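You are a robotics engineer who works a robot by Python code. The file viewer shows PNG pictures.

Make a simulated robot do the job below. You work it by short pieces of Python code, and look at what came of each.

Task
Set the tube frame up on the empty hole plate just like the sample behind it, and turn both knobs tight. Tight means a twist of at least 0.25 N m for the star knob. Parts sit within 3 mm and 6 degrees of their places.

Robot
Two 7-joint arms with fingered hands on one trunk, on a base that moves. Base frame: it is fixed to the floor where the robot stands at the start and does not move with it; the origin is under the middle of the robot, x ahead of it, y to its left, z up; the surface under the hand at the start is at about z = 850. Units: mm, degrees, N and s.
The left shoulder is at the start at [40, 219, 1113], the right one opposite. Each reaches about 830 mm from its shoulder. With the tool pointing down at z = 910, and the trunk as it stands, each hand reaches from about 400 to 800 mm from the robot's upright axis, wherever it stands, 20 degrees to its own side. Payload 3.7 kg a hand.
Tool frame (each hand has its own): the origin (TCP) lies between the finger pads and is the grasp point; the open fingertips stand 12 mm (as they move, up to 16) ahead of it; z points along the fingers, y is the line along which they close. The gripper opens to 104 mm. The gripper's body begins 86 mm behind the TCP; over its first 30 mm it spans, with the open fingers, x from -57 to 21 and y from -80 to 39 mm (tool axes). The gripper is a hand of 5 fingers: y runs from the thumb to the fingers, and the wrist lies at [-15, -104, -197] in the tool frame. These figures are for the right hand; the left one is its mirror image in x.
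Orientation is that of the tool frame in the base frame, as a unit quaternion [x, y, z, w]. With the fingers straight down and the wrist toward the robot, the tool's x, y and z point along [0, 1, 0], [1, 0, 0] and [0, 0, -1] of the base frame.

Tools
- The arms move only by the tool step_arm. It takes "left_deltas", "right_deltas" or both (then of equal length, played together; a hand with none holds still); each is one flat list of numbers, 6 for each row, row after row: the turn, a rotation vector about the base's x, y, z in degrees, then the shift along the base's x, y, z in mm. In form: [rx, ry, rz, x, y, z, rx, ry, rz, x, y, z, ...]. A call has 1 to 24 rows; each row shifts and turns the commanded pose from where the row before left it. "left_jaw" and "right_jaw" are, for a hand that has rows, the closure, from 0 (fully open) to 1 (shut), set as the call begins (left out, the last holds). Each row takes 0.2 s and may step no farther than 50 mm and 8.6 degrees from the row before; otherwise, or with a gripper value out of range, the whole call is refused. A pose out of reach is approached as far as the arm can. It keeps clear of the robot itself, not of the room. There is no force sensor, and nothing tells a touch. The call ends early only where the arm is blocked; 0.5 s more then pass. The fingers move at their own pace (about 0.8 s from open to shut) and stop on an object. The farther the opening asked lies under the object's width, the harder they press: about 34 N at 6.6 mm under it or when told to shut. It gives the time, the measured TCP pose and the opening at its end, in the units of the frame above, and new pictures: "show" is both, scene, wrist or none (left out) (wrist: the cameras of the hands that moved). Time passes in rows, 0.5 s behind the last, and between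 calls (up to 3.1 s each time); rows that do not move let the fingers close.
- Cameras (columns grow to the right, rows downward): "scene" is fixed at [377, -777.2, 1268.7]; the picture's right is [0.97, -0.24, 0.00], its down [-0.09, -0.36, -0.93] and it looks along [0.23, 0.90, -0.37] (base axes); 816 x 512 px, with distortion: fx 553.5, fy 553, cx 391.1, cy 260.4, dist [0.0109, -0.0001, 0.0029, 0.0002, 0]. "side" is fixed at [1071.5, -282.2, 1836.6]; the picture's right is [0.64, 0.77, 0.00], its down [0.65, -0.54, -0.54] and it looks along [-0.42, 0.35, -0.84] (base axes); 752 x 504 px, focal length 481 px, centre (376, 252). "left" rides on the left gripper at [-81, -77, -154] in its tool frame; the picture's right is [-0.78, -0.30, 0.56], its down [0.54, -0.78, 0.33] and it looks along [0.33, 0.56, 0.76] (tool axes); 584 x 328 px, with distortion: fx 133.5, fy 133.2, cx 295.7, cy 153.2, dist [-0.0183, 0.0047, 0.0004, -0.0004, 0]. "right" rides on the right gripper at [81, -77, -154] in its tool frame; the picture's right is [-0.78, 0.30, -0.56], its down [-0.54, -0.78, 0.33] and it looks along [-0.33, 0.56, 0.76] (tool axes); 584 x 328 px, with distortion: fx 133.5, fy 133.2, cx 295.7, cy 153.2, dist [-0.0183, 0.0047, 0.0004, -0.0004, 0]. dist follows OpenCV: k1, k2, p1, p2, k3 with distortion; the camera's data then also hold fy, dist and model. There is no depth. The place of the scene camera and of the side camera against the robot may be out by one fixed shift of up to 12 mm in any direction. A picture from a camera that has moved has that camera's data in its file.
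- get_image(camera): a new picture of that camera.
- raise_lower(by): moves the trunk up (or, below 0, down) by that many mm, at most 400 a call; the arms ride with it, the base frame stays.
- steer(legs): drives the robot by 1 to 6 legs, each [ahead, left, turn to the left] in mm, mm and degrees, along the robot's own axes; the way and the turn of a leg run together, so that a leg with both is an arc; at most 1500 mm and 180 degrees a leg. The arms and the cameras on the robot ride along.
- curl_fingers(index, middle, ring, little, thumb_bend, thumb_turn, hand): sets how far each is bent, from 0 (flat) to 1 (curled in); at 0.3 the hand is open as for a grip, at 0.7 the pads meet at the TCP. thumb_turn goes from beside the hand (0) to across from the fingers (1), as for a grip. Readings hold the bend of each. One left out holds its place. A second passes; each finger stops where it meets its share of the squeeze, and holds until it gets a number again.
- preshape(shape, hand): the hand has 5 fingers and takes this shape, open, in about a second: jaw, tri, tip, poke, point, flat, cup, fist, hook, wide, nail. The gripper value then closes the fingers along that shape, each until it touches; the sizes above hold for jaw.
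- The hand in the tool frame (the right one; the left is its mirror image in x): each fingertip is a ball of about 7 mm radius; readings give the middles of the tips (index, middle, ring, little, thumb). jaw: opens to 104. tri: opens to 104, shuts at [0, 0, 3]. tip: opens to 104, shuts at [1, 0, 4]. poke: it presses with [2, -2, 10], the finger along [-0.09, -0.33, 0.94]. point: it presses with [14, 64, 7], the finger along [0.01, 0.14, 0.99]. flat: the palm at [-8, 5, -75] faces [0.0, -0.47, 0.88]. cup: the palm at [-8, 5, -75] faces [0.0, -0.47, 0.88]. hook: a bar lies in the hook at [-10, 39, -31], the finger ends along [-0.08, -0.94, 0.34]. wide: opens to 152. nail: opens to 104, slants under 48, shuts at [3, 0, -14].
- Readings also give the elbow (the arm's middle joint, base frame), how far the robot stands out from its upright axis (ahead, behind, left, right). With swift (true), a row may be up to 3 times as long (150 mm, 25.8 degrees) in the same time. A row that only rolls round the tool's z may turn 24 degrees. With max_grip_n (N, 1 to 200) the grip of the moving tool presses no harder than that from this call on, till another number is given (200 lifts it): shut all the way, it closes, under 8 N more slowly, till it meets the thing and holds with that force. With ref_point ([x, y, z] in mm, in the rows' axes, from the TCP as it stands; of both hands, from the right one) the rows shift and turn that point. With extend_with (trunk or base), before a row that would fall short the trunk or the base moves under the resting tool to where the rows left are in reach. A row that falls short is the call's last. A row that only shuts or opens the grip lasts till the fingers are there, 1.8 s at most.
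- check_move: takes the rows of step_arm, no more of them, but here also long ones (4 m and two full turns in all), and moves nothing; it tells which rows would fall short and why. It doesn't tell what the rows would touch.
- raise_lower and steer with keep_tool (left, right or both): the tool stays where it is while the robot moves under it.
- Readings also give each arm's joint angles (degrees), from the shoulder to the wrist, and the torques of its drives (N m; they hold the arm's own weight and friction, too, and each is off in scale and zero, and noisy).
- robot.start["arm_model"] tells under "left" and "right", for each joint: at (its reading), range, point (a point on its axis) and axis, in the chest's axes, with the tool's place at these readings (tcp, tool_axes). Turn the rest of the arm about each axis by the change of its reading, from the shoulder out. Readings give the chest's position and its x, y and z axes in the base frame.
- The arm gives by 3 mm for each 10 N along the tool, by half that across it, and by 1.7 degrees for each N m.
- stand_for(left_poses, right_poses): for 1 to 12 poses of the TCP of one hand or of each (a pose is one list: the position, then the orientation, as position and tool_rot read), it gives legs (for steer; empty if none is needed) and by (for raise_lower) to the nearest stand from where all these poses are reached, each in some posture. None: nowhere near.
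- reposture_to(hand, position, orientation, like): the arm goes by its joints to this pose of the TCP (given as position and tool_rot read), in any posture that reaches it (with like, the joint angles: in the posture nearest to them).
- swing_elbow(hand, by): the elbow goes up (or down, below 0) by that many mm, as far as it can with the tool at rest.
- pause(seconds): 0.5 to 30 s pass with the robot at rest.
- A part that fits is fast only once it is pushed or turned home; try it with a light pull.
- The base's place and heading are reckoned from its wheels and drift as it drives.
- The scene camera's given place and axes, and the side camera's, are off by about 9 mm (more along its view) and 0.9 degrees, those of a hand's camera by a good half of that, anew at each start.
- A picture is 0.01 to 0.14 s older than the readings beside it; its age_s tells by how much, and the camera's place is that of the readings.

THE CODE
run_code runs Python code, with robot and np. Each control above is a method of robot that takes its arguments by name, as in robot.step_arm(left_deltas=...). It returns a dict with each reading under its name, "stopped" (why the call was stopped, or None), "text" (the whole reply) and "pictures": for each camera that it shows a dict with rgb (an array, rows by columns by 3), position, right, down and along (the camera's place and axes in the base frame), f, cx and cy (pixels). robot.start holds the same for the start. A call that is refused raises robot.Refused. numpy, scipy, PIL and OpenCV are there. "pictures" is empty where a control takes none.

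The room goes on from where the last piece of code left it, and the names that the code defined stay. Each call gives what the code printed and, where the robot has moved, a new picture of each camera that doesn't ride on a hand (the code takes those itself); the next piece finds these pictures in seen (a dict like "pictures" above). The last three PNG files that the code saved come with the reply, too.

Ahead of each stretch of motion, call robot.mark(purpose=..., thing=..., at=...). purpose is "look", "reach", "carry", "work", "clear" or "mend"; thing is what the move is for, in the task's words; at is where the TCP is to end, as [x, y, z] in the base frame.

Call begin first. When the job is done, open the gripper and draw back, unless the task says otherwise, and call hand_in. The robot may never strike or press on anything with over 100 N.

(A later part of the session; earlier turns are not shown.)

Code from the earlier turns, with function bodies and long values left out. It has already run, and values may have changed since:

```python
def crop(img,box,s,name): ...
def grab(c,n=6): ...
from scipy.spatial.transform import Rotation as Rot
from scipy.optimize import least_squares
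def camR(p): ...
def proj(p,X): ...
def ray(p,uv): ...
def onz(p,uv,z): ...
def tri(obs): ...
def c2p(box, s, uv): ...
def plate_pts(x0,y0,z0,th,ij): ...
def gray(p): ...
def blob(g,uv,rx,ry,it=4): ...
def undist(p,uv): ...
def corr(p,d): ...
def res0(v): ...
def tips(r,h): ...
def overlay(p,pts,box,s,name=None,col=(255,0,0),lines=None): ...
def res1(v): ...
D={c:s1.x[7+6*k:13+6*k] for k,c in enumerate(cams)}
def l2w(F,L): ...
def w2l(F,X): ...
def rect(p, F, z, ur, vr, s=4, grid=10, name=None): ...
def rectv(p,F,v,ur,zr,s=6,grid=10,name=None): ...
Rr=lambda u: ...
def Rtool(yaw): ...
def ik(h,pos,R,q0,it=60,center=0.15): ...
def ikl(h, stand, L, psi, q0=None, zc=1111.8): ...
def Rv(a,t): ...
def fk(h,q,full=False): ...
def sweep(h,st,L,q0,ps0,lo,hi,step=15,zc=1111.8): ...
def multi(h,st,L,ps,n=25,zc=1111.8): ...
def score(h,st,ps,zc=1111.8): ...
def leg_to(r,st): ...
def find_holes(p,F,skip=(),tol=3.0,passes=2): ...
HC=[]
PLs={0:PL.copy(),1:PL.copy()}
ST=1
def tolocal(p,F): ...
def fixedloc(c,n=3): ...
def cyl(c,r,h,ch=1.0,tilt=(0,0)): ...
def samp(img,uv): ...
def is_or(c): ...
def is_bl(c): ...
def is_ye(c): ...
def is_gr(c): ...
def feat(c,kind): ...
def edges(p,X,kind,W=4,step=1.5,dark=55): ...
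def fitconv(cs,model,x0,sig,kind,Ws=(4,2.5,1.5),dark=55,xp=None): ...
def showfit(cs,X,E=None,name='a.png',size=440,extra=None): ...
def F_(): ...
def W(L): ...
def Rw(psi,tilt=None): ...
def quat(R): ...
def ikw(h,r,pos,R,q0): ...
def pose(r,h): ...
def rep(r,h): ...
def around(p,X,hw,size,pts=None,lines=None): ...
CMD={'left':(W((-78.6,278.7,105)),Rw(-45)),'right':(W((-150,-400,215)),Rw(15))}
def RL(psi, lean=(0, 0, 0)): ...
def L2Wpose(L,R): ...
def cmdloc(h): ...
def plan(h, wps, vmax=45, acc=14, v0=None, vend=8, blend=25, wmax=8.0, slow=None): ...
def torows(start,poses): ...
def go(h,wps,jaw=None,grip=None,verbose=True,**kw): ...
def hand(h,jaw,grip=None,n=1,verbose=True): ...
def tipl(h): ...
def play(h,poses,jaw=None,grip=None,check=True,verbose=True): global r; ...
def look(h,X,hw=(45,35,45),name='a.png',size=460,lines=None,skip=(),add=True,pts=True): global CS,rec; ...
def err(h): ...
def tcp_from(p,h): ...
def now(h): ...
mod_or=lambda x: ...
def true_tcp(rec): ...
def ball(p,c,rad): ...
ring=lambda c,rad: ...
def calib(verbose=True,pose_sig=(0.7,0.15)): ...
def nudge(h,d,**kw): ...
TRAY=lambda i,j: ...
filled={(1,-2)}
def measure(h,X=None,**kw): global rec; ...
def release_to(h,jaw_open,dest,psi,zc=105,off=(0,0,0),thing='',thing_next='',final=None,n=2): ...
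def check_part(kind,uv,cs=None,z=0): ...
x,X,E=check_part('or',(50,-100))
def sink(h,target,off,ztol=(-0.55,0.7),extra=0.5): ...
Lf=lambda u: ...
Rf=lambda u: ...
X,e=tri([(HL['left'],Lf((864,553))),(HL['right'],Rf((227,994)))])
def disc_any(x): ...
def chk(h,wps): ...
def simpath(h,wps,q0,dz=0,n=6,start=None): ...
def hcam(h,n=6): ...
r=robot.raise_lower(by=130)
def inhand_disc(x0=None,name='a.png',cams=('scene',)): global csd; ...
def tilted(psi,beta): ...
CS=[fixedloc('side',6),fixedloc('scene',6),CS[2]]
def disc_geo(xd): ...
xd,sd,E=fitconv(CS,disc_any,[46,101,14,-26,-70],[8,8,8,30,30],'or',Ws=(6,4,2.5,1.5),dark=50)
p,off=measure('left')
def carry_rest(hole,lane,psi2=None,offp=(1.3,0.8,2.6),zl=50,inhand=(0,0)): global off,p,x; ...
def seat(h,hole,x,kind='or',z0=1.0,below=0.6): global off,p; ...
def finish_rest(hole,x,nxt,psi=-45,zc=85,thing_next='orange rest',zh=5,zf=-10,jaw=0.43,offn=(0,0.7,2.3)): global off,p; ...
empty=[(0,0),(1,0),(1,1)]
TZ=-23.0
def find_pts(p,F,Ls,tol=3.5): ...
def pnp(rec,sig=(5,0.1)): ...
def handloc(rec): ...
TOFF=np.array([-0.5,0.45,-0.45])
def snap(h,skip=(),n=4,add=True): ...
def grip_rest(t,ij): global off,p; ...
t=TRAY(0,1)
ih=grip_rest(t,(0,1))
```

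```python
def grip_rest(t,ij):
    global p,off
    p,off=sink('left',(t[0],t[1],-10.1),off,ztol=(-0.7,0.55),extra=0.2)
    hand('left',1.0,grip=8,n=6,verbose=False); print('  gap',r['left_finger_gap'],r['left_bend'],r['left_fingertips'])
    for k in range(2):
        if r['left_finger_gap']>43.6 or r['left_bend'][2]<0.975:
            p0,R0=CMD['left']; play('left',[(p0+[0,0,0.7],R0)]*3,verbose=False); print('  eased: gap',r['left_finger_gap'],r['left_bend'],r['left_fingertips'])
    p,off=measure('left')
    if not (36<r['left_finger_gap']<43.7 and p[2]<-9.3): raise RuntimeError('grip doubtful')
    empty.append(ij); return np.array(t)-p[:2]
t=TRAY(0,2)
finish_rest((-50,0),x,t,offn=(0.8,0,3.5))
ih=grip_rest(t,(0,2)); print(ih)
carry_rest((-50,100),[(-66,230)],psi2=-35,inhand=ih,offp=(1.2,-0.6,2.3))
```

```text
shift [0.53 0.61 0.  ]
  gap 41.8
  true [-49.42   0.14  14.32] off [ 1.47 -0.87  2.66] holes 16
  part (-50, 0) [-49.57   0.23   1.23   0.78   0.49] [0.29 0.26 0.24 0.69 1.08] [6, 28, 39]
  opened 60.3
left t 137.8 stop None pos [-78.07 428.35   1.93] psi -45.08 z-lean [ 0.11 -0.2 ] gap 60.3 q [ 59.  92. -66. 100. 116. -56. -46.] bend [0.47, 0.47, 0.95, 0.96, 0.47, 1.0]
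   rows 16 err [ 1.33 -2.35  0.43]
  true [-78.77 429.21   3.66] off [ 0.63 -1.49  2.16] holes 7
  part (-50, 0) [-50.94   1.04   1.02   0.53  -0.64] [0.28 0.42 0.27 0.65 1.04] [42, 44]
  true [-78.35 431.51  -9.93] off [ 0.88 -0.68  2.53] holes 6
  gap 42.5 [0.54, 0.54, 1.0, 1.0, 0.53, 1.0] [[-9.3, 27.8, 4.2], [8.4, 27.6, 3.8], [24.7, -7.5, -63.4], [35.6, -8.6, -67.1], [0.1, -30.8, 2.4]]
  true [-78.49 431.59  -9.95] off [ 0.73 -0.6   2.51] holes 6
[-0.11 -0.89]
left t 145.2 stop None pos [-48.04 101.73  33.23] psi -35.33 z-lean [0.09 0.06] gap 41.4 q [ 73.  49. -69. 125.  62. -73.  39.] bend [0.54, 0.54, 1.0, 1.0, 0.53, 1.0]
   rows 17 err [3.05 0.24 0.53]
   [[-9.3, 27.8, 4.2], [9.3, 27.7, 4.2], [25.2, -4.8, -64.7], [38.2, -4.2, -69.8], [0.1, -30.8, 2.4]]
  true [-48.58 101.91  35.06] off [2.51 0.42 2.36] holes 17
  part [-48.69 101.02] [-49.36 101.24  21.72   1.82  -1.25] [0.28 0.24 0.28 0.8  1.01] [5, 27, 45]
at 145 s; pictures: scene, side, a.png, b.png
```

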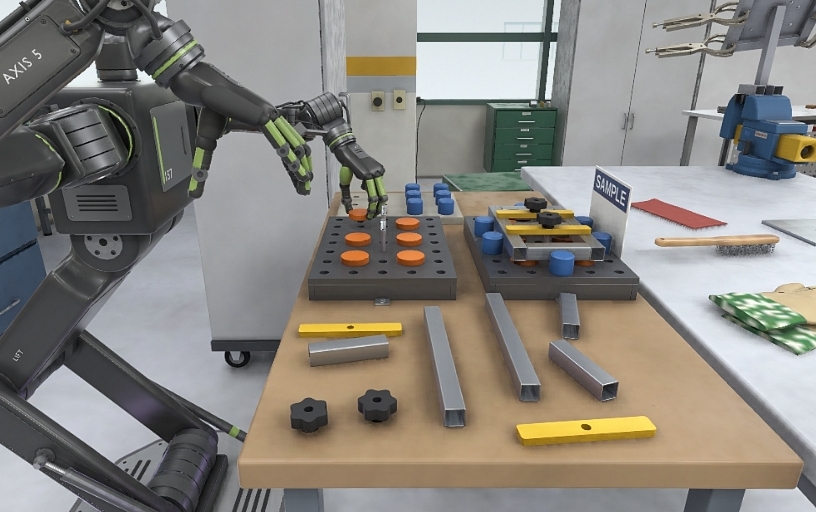

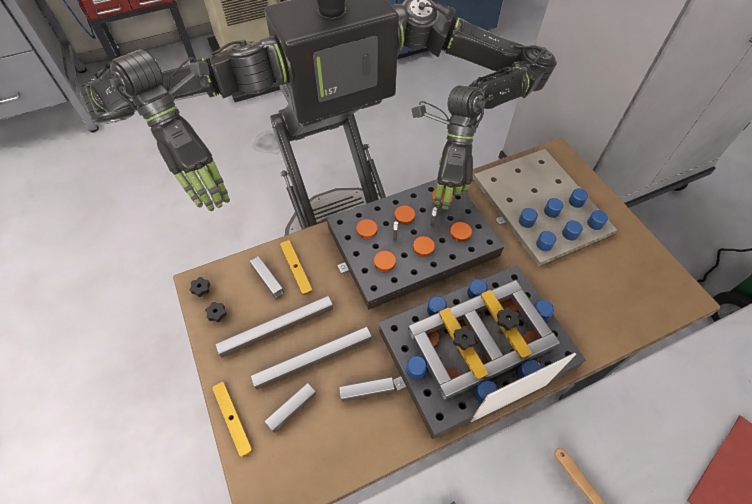

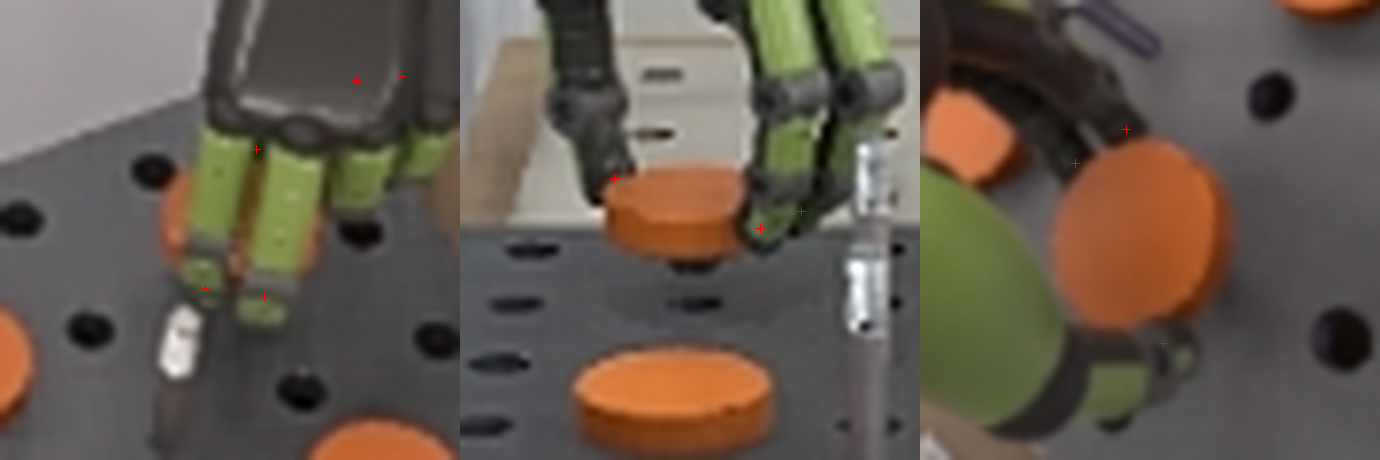

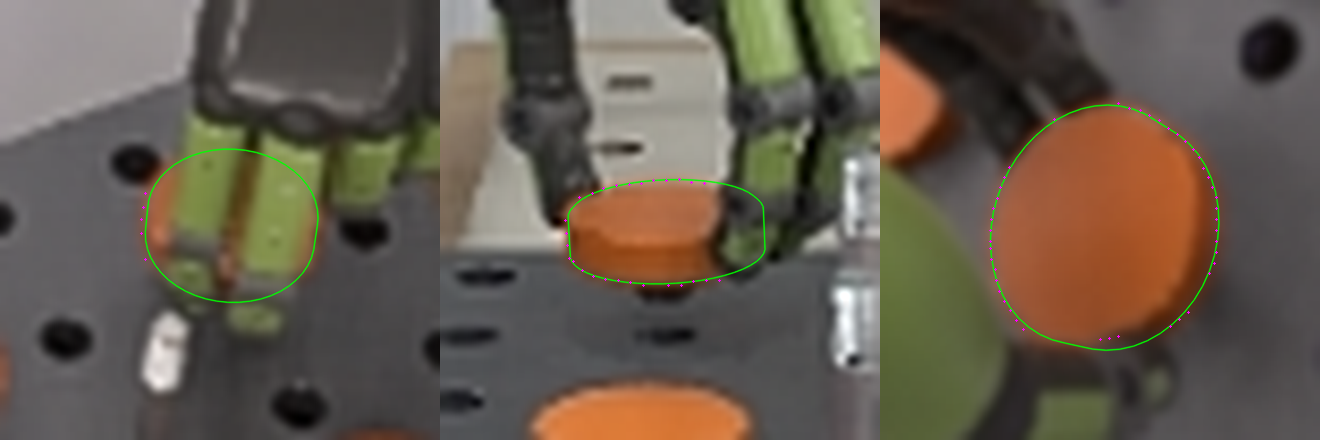

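```python
t=TRAY(3,2)
print(chk('left',[((-50,100,85),RL(-35)),((t[0],t[1],70),RL(5)),((t[0],t[1],0),RL(5)),((t[0],t[1],60),RL(5)),((100,-50,58),RL(-30))]).split('\n')[0])
finish_rest((-50,100),x,t,psi=5,zc=75,thing_next='blue stop',zh=24,zf=0,jaw=0.45,offn=(1,0.3,3))
x,X,E=check_part('bl',t,z=-23); showfit(CS,X,E,'b.png');
```

```text
every row is in reach
  shift [-0.64 -1.3   0.  ]
  gap 42.3
  true [-49.12  99.74  19.9 ] off [ 2.62 -0.46  8.52] holes 16
  part (-50, 100) [-50.73  99.5   11.44   1.76   6.31] [0.42 0.34 0.42 1.22 1.22] [4, 18, 34]
Traceback (most recent call last):
  File "code69", line 4, in <module>
    finish_rest((-50,100),x,t,psi=5,zc=75,thing_next='blue stop',zh=24,zf=0,jaw=0.45,offn=(1,0.3,3))
    ~~~~~~~~~~~^^^^^^^^^^^^^^^^^^^^^^^^^^^^^^^^^^^^^^^^^^^^^^^^^^^^^^^^^^^^^^^^^^^^^^^^^^^^^^^^^^^^^
  File "code64", line 6, in finish_rest
    if x2[2]>2.6 or np.hypot(x2[0]-hole[0],x2[1]-hole[1])>2: raise RuntimeError('not seated')
                                                             ^^^^^^^^^^^^^^^^^^^^^^^^^^^^^^^^
RuntimeError: not seated
at 146 s; pictures: scene, side, a.png, b.png
```

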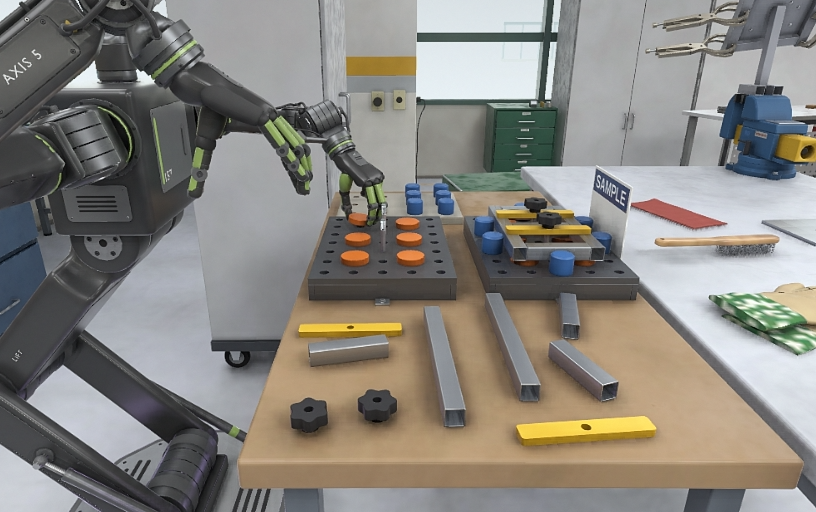

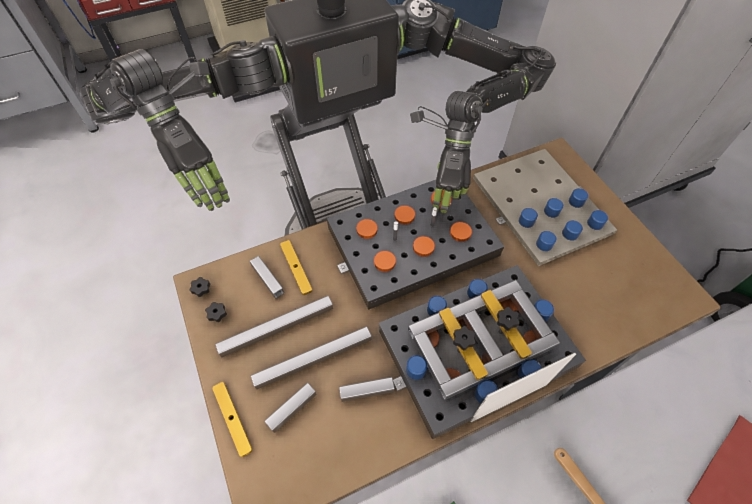

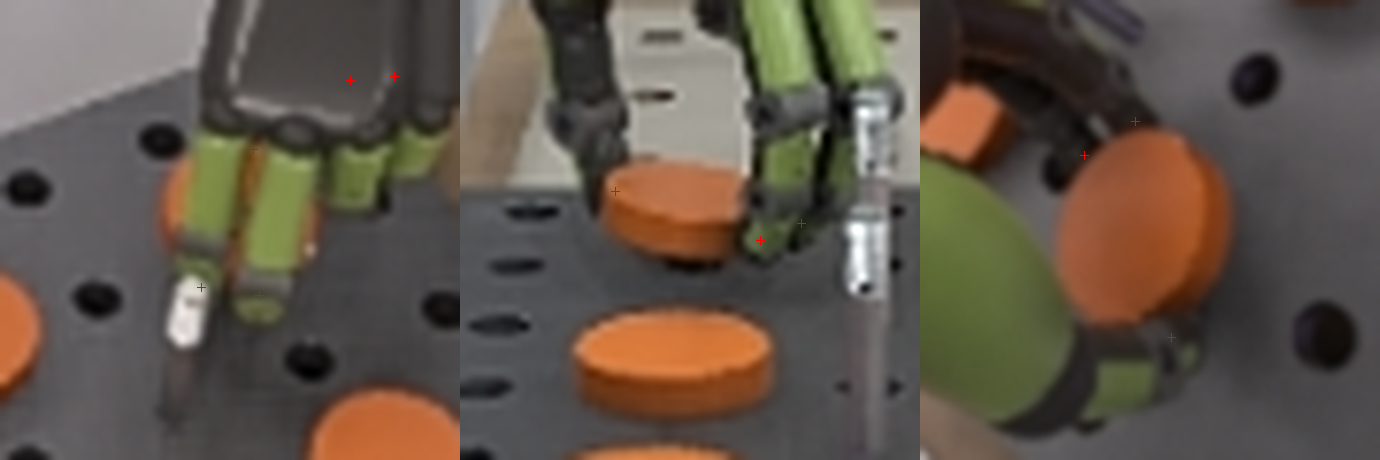

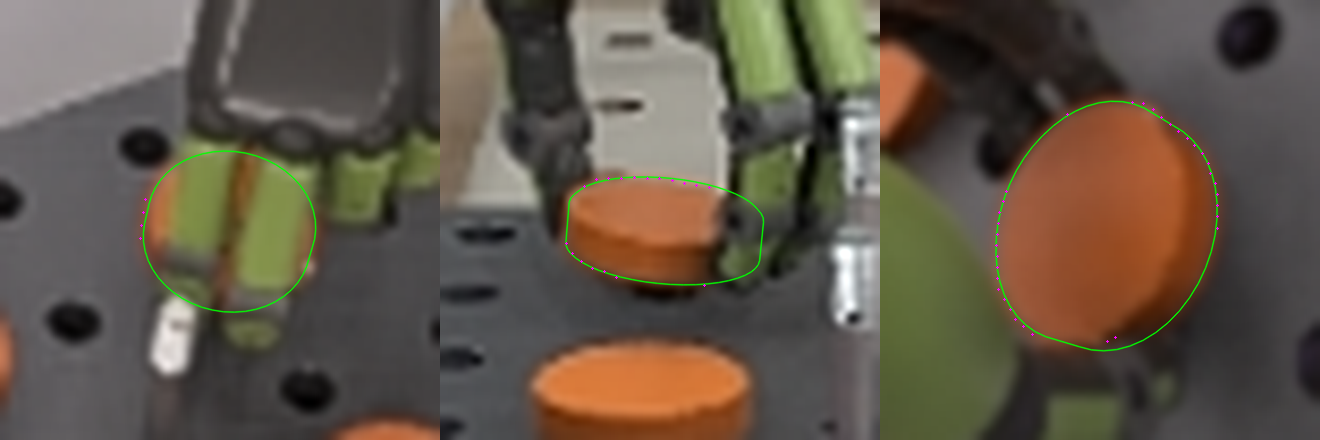

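```python
robot.mark(purpose='mend',thing='orange rest',at=W((-50,100,13)).tolist())
p0,R0=cmdloc('left')
go('left',[(p0+[0,0,5],R0),(p0+[1.6,0.2,5],R0)],vend=1.5,acc=3,blend=1)
p,off=measure('left',(-50,100,8),hw=(30,30,40))
x2,X,E=check_part('or',(-50,100),z=9); showfit(CS,X,E,'b.png');
```

```text
left t 147.1 stop None pos [-49.54 100.72  19.63] psi -35.18 z-lean [-0.07  0.09] gap 42.0 q [ 72.  49. -71. 125.  60. -72.  40.] bend [0.54, 0.55, 1.0, 1.0, 0.53, 1.0]
   rows 2 err [0.6  0.33 3.25]
  true [-49.32  99.89  20.63] off [ 0.82 -0.5   4.25] holes 15
  part (-50, 100) [-51.65  99.05  11.61   1.26   6.3 ] [0.43 0.28 0.43 1.16 1.39] [5, 18, 36]
at 147 s; pictures: scene, side, a.png, b.png
```

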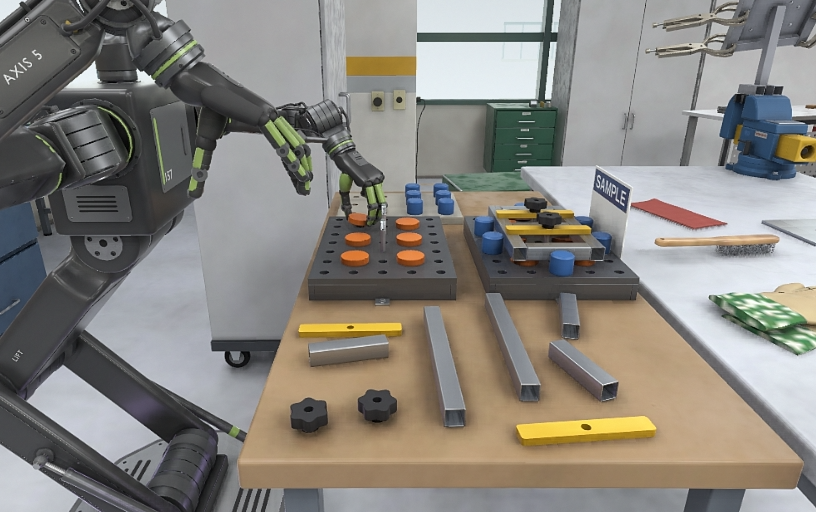

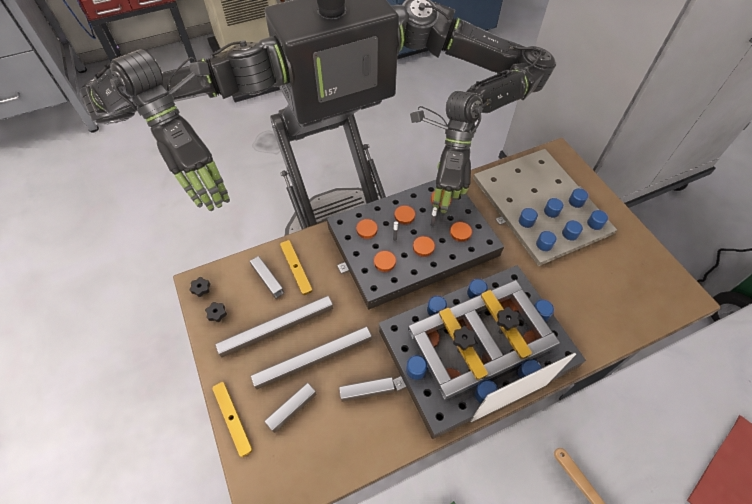

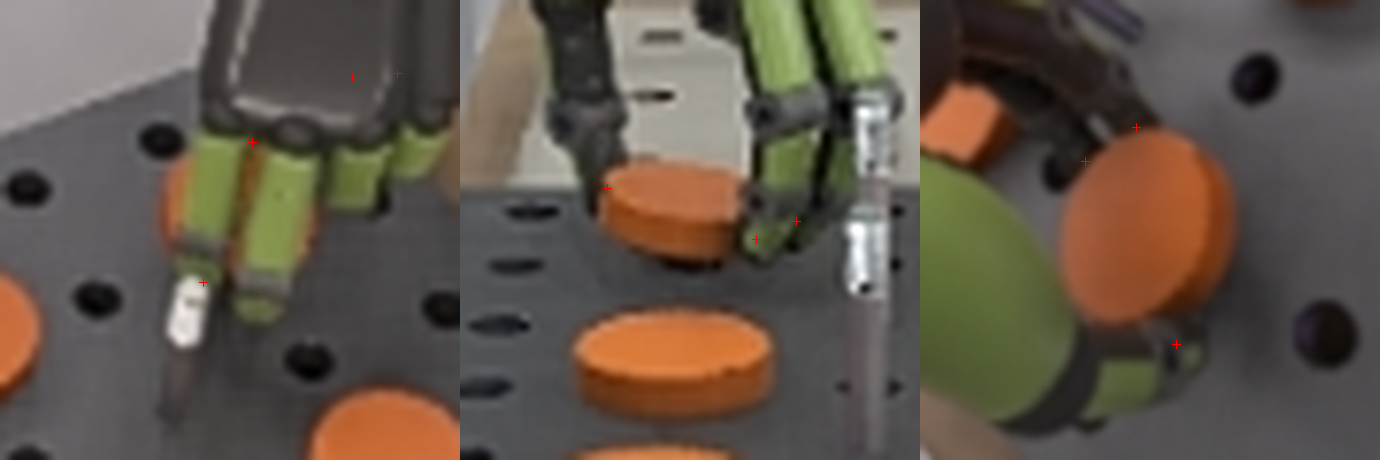

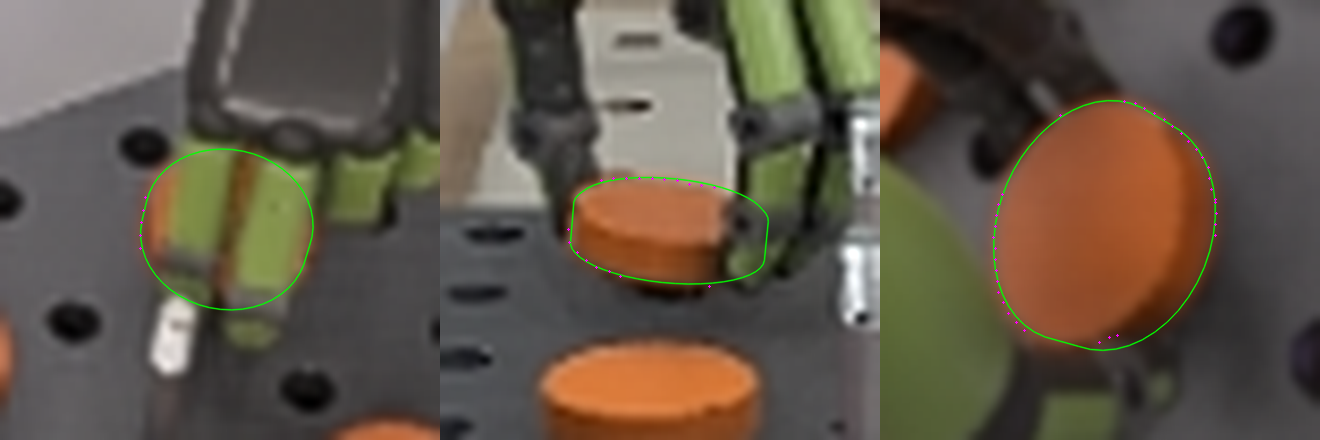

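```python
p0,R0=cmdloc('left'); R1=Rot.from_rotvec(np.radians([0,-6,0])).as_matrix()@R0
go('left',[(p0+[0,0,5],R0),(p0+[-0.3,0.5,6],R1)],vend=3,acc=4,blend=2); print(r['left_fingertips'])
p,off=measure('left',(-50,100,12),hw=(30,30,40))
x,X,E=check_part('or',(-50,100),z=15); showfit(CS,X,E,'b.png');
```

```text
left t 148.3 stop None pos [-49.65  99.56  23.83] psi -35.41 z-lean [ 6.16 -0.06] gap 41.5 q [ 71.  50. -71. 129.  53. -71.  42.] bend [0.54, 0.55, 1.0, 1.0, 0.53, 1.0]
   rows 4 err [ 0.79 -1.34  1.45]
[[-9.3, 27.8, 4.2], [9.3, 27.7, 4.2], [25.2, -4.8, -64.7], [38.2, -4.2, -69.8], [-1.3, -31.0, 3.1]]
  true [-49.89  99.87  24.57] off [ 0.55 -1.02  2.19] holes 17
  part (-50, 100) [-51.31  98.67  14.82   0.65  -0.56] [0.38 0.27 0.31 0.93 1.02] [2, 21, 39]
at 148 s; pictures: scene, side, a.png, b.png
```

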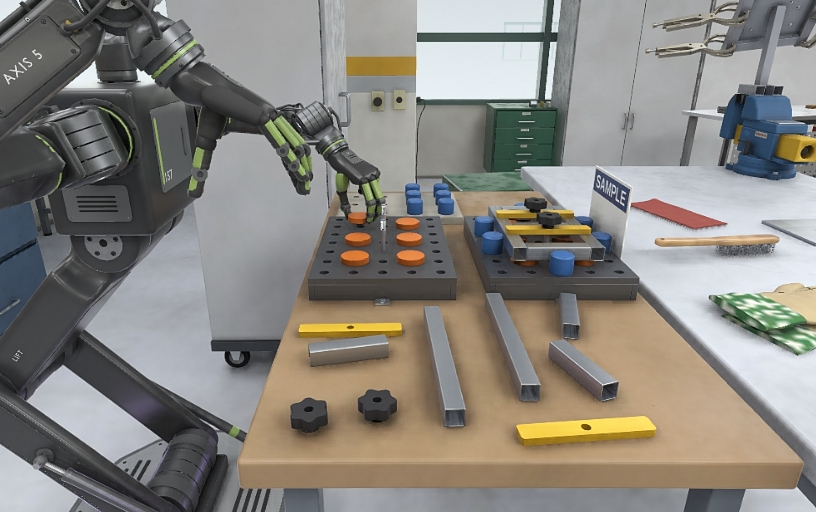

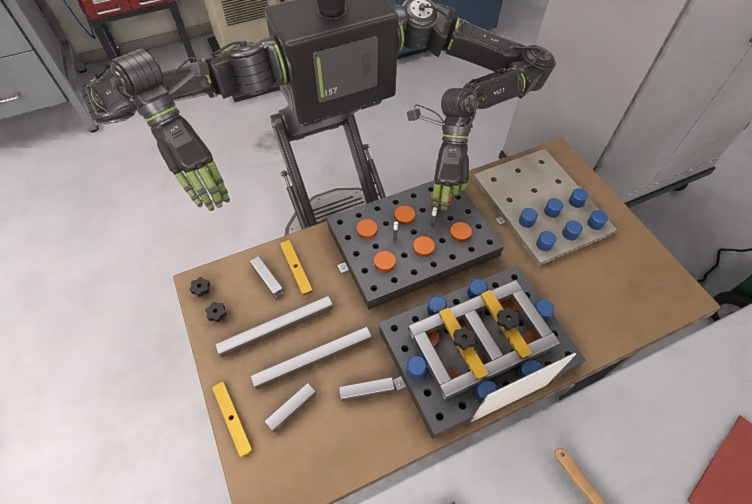

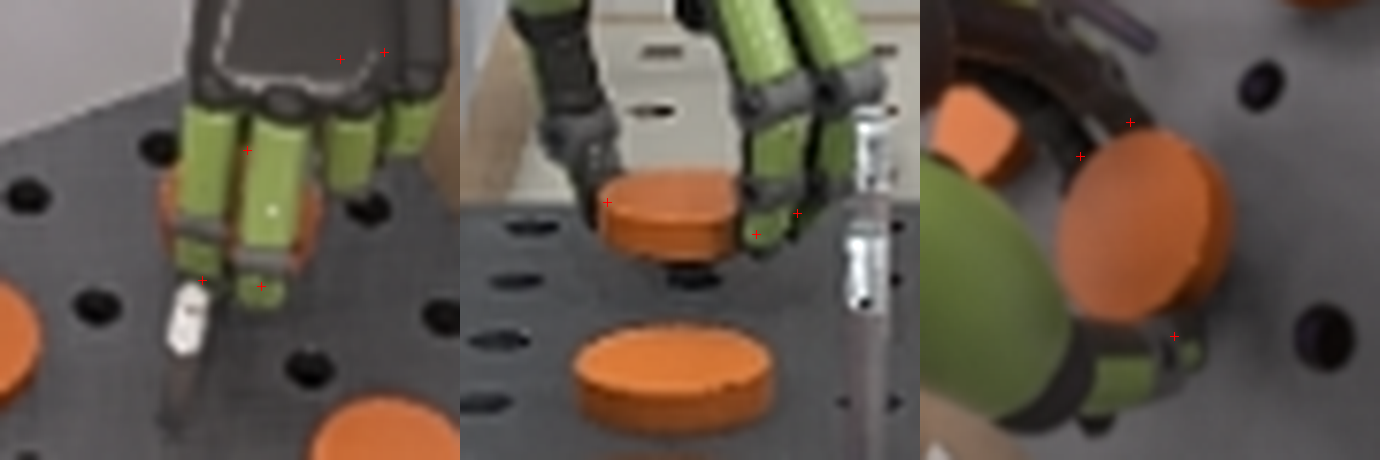

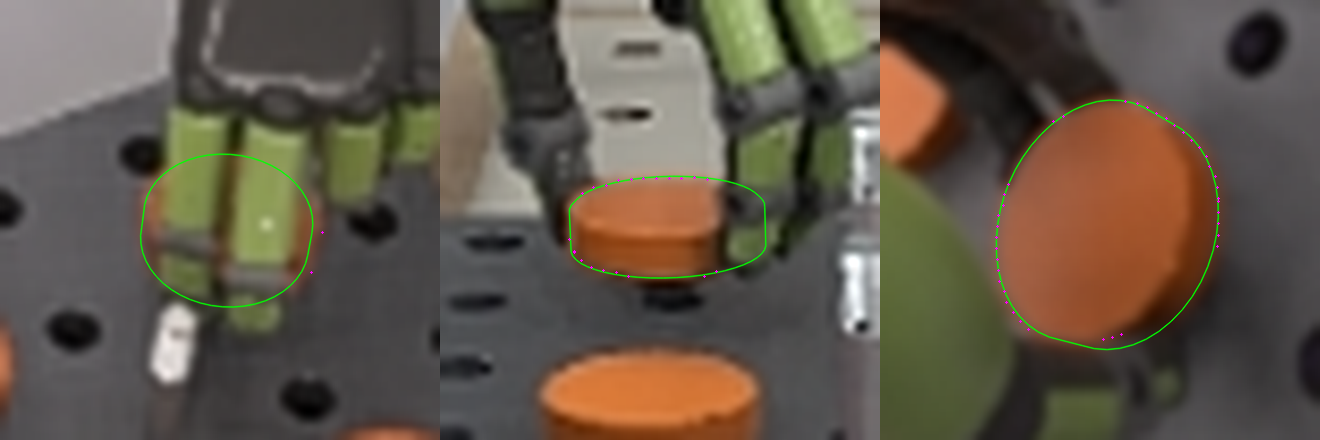

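```python
p0,R0=cmdloc('left')
go('left',[(p0+[1.6,1.4,-0.3],R0)],vend=2,acc=3,verbose=False)
p,off=measure('left',(-50,100,12),hw=(30,30,40)); x,X,E=check_part('or',(-50,100),z=14.5)
d=np.array([-49.8-x[0],100-x[1],0]); d=d if np.linalg.norm(d)>0.6 else d*0
p0,R0=cmdloc('left')
go('left',[(p0+d+[0,0,-1],R0),(p0+d+[0,0,-9.3],R0)],vend=2,acc=2,v0=2,blend=1,verbose=False)
p,off=measure('left',(-50,100,8),hw=(30,30,40)); x,X,E=check_part('or',(-50,100),z=6); showfit(CS,X,E,'b.png');
```

```text
true [-48.24 101.96  24.86] off [ 0.6  -0.34  2.78] holes 17
  part (-50, 100) [-49.3  100.87  14.56   0.75  -1.08] [0.37 0.26 0.31 0.9  0.98] [4, 20, 39]
  true [-48.76 100.88  16.6 ] off [ 0.57 -0.55  3.82] holes 16
  part (-50, 100) [-49.9   99.91   6.42   0.06  -0.89] [0.36 0.34 0.29 0.82 1.03] [4, 22, 32]
at 150 s; pictures: scene, side, a.png, b.png
```

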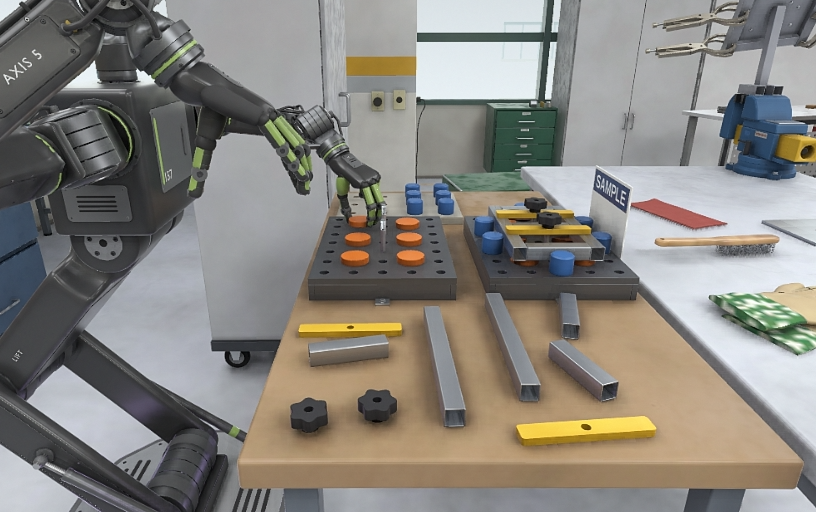

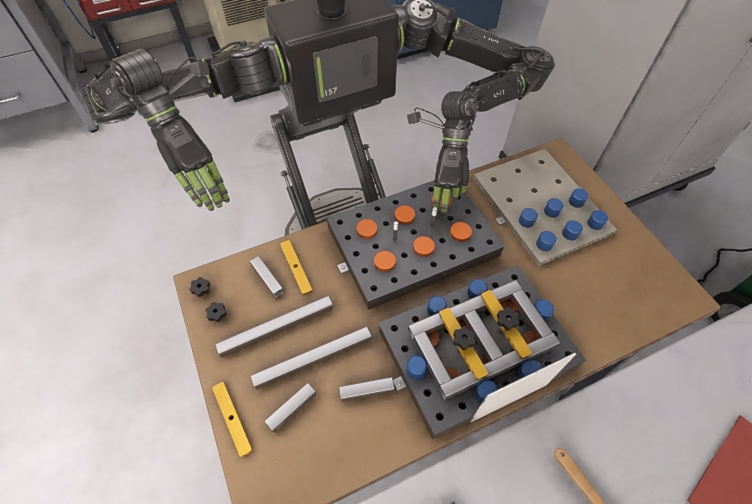

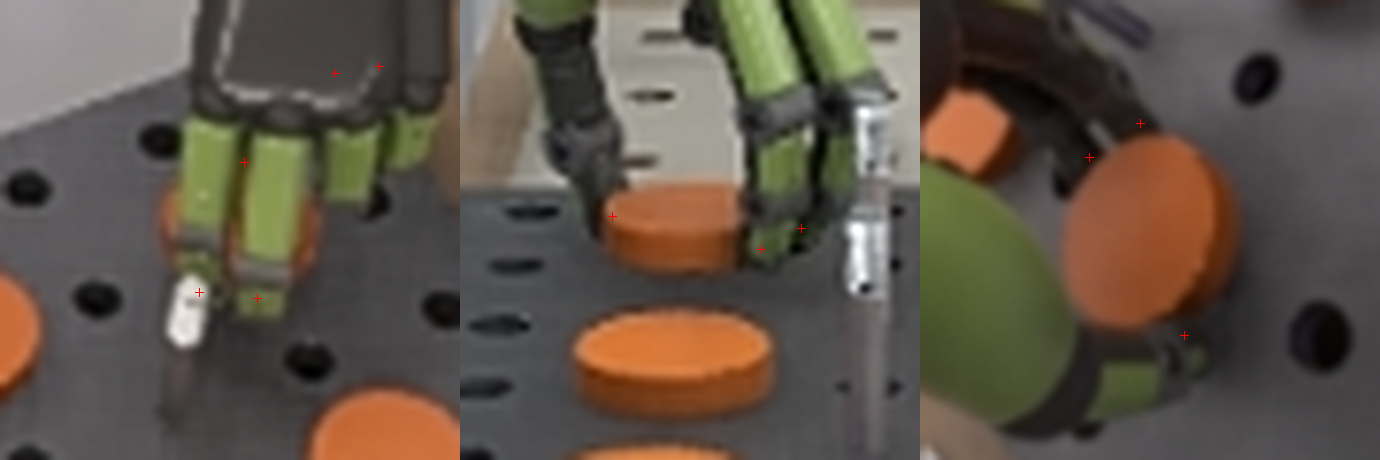

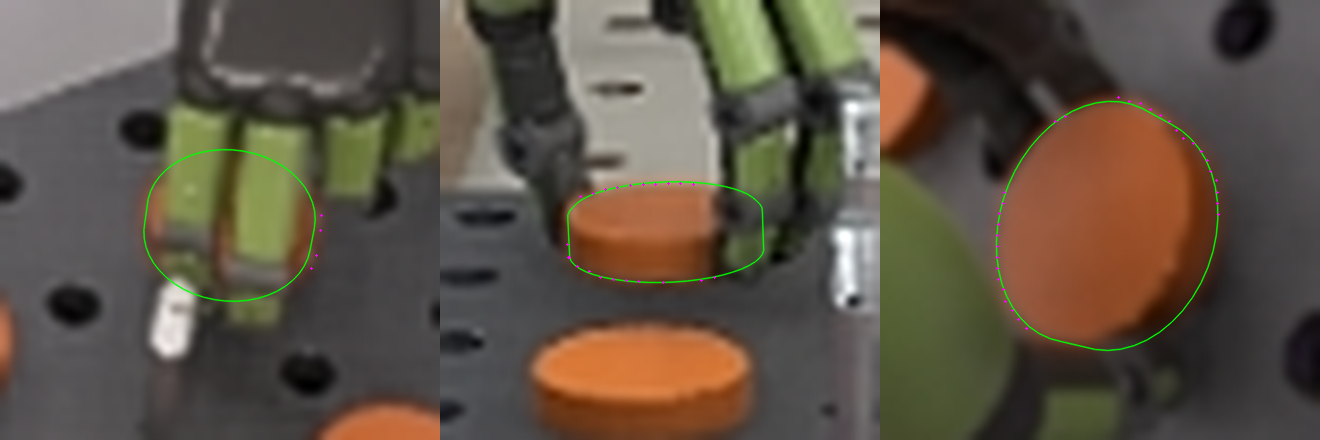

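```python
robot.mark(purpose='clear',thing='orange rest',at=W((-50,100,60)).tolist())
hand('left',0.45,verbose=False)
p,off=measure('left',(-50,100,8),hw=(30,30,40),add=False); x,X,E=check_part('or',(-50,100),z=2)
if x[2]>2.6: raise RuntimeError('not seated')
filled.add((-1,2)); t=TRAY(3,2); p0,R0=cmdloc('left')
robot.mark(purpose='reach',thing='blue stop',at=W((t[0],t[1],0)).tolist())
d=np.array([t[0],t[1],24])-(1,0.3,3)
go('left',[((p0[0],p0[1],62),RL(-35)),((0,200,62),RL(-25)),((d[0],d[1],55),RL(5)),(d,RL(5))],v0=8,vend=5,blend=35,acc=12)
p,off=measure('left',(t[0],t[1],5),hw=(35,30,40))
x,X,E=check_part('bl',t,z=-23); showfit(CS,X,E,'b.png'); check_part('or',(-50,100),CS[:2]);
```

```text
true [-48.94 100.35  16.66] off [ 0.39 -1.08  3.89] holes 17
  part (-50, 100) [-49.51  99.4    1.57  -0.46  -1.13] [0.3  0.2  0.26 0.77 0.82] [2, 30, 55]
left t 154.2 stop None pos [149.85 431.44  21.63] psi 5.02 z-lean [0. 0.] gap 57.2 q [ 75.  54. -66.  66.  68. -62.  16.] bend [0.48, 0.48, 0.95, 0.96, 0.48, 1.0]
   rows 13 err [1.45 1.04 0.63]
  true [148.69 431.94  23.02] off [0.29 1.54 2.02] holes 0
  part [149.4 430.7] [148.81 431.5  -23.57  -0.21   0.42] [0.24 0.38 0.33 1.06 0.78] [41, 28, 57]
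  part (-50, 100) [-50.18 100.39   1.25  -0.98  -0.02] [0.31 0.47 0.31 0.82 1.02] [41, 40]
at 154 s; pictures: scene, side, a.png, b.png
```

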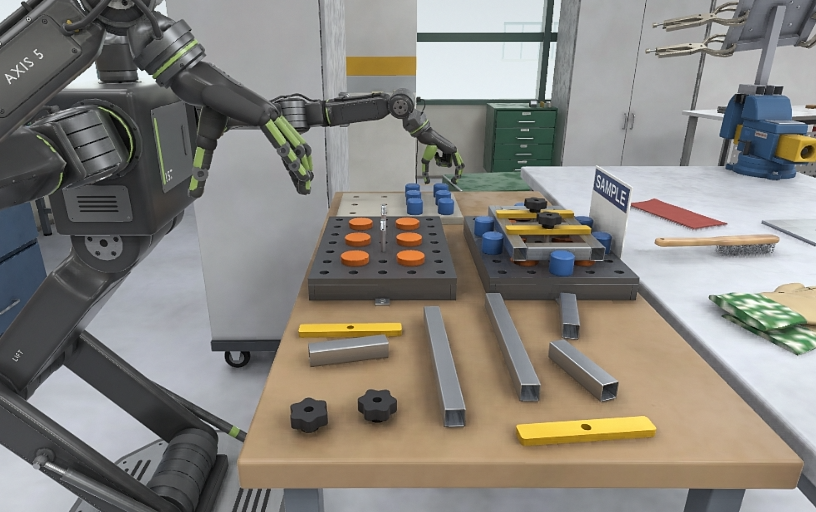

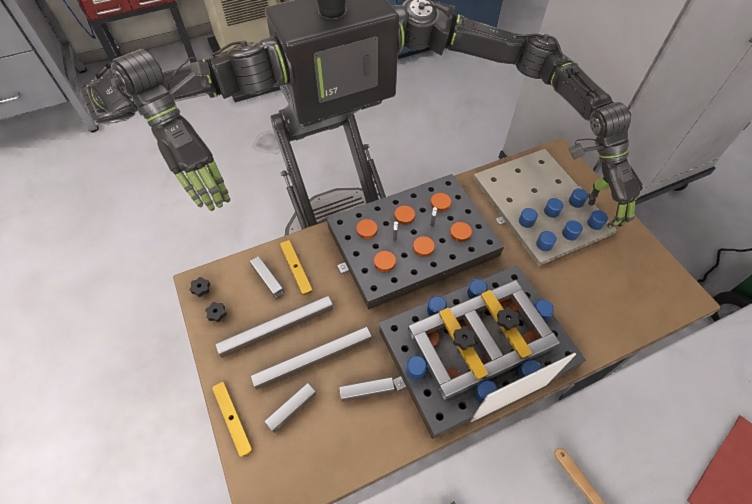

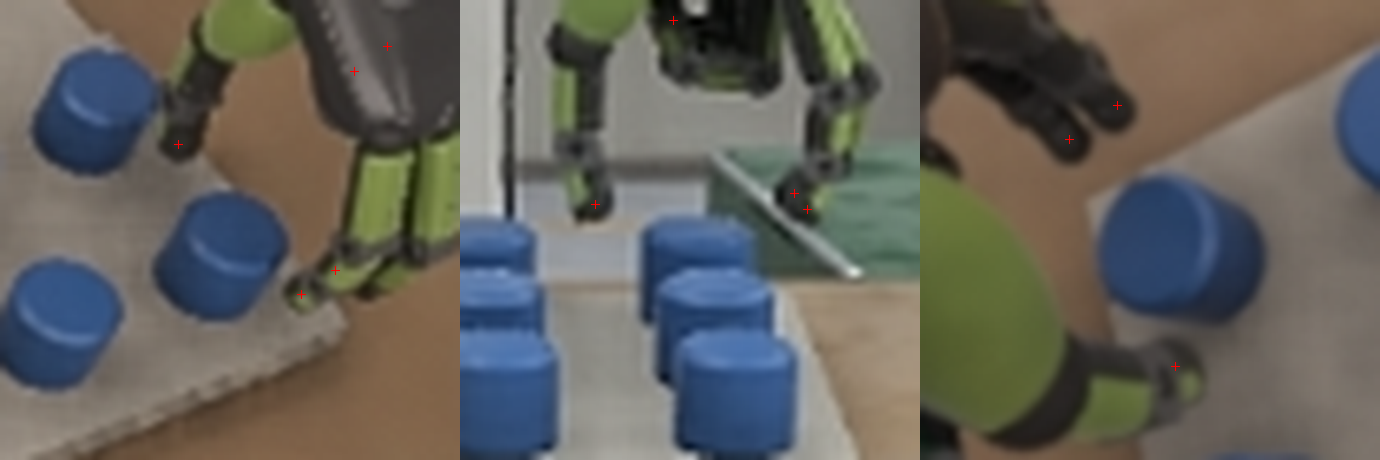

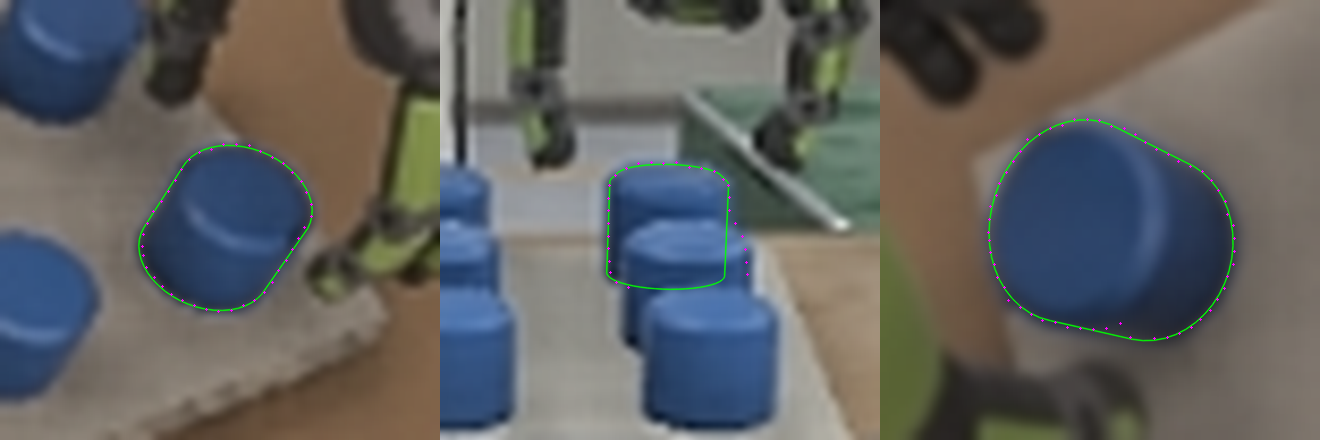

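```python
def grip_stop(t,ij,off):
    global p
    R0=cmdloc('left')[1]
    go('left',[(np.array([t[0],t[1],-2.0])-off-[0,0,0.4],R0)],vend=4,acc=7,verbose=False)
    hand('left',1.0,grip=10,n=5,verbose=False); print('  gap',r['left_finger_gap'],r['left_bend'],r['left_fingertips'])
    if not 24<r['left_finger_gap']<37: raise RuntimeError('grip doubtful')
    empty.append(ij)
def carry_stop(hole,lane,psi2,offp=(1.3,0,2.4),zl=60):
    global x,p,off
    robot.mark(purpose='carry',thing='blue stop',at=W((hole[0],hole[1],21)).tolist())
    p0,R0=cmdloc('left'); R1=RL(psi2); d=np.array([hole[0],hole[1],39.5])-offp
    wps=[((p0[0],p0[1],zl),R0)]+[((u,v,zl),R1) for u,v in lane]+[((d[0],d[1],zl),R1),(d,R1)]
    go('left',wps,v0=2.5,acc=7,vmax=38,vend=3,blend=25); print('  ',r['left_fingertips'])
    if r['left_finger_gap']<22: raise RuntimeError('lost')
    p,off=measure('left',(hole[0],hole[1],30),hw=(30,30,40))
    x,X,E=check_part('bl',p[:2],z=p[2]-21.5); showfit(CS,X,E,'b.png')
grip_stop(t,(3,2),off)
carry_stop((100,-50),[(105,200)],-30)
```

```text
gap 31.8 [0.59, 0.59, 1.0, 1.0, 0.56, 1.0] [[-9.8, 21.1, 4.5], [9.7, 21.7, 4.3], [25.4, -5.6, -64.6], [36.6, -5.6, -69.6], [0.0, -26.1, 3.0]]
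left t 163.2 stop None pos [100.75 -52.36  39.43] psi -29.93 z-lean [-0.09 -0.07] gap 30.6 q [ 81.  12. -74.  78.  58. -70.  35.] bend [0.59, 0.58, 1.0, 1.0, 0.56, 1.0]
   rows 20 err [ 2.05 -2.36  2.33]
   [[-9.8, 21.1, 4.5], [8.2, 22.3, 4.1], [24.6, -3.9, -65.2], [36.9, -6.6, -70.9], [-1.0, -26.1, 3.0]]
  true [100.74 -50.88  39.75] off [ 2.04 -0.88  2.65] holes 13
  part [100.74 -50.88] [ 98.65 -50.76  17.21  -1.51   4.5 ] [0.47 0.35 0.31 1.54 1.81] [0, 33, 30]
at 163 s; pictures: scene, side, a.png, b.png
```

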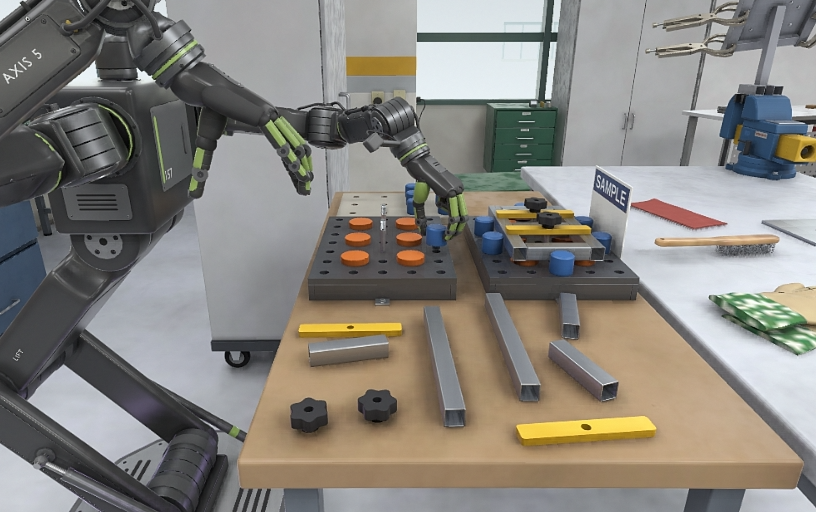

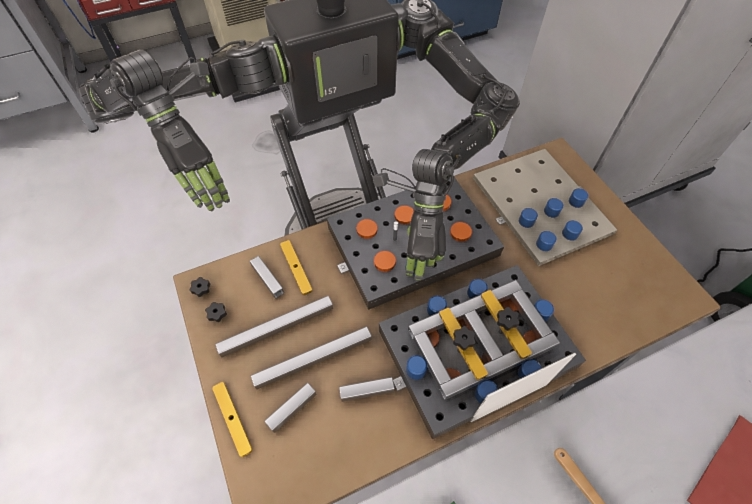

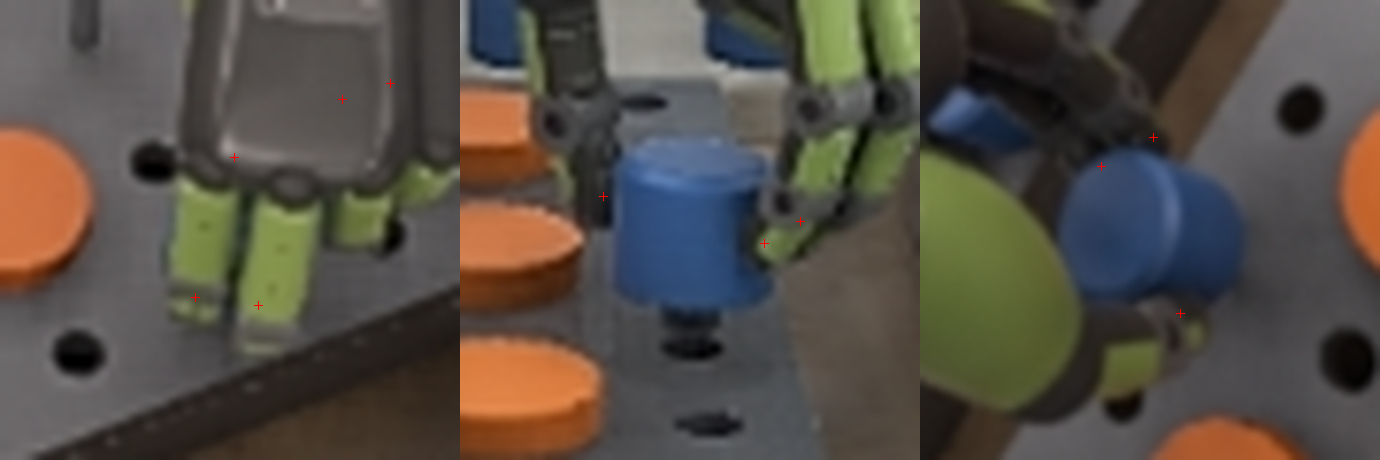

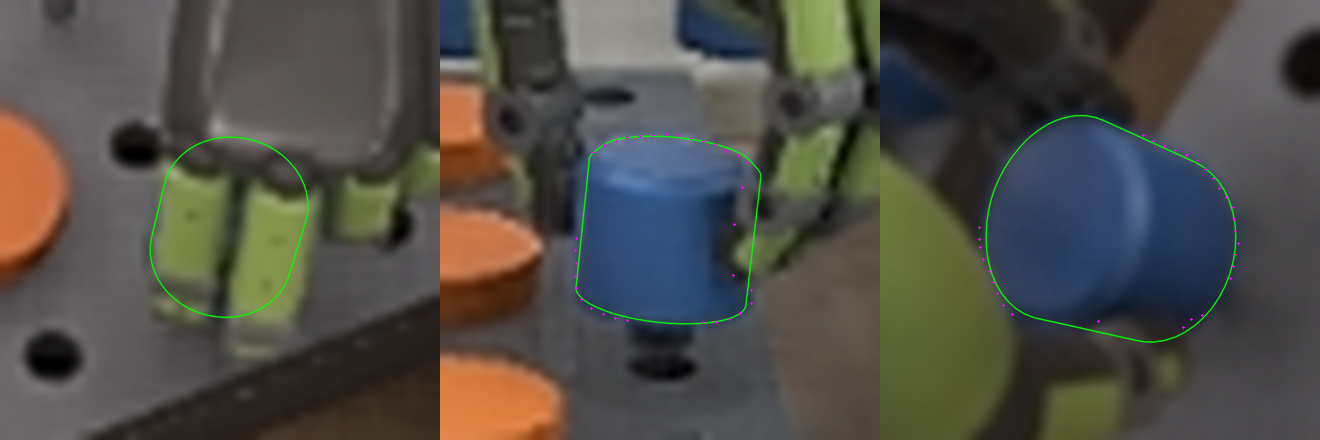

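```python
def check_part(kind,uv,cs=None,z=0,tilt=2.0):
    cs=cs or CS
    mod=(lambda x:cyl(x[:3],x[5],x[6],1.0,x[3:5])) if kind=='or' else (lambda x:cyl(x[:3],x[5],x[6],2.0,x[3:5]))
    x,sd,E=fitconv(cs,mod,[uv[0],uv[1],z,0,0,*((24.6,11.8) if kind=='or' else (19.6,32.5))],[5,5,5,tilt,tilt,0.3,0.5],kind,dark=50); print('  part',uv,x,sd[:5],[len(e) for e in E]); return x,mod(x),E
x,X,E=check_part('bl',p[:2],z=p[2]-22); showfit(CS,X,E,'b.png')
for uv in [(-100,-50),(0,-150),(-100,50)]:
    xs,Xs,Es=check_part('bl',(uv[0]+305,uv[1]),CS[:2],z=0)
```

```text
part [100.74 -50.88] [ 99.81 -50.29  16.97  -1.54   0.11  19.45  31.88] [0.45 0.46 0.58 1.86 1.2 ] [0, 36, 33]
  part (205, -50) [204.98 -49.95   0.84   0.16  -0.34  19.21  32.43] [0.69 0.55 0.4  1.32 1.48] [30, 21]
  part (305, -150) [ 305.29 -150.41    0.72    0.05   -1.11   18.99   32.45] [0.36 0.44 0.27 0.95 1.13] [40, 45]
  part (205, 50) [204.38  50.61   0.9    1.17   0.5   18.71  32.46] [0.69 0.69 0.46 1.67 1.53] [29, 30]
at 163 s; pictures: b.png
```

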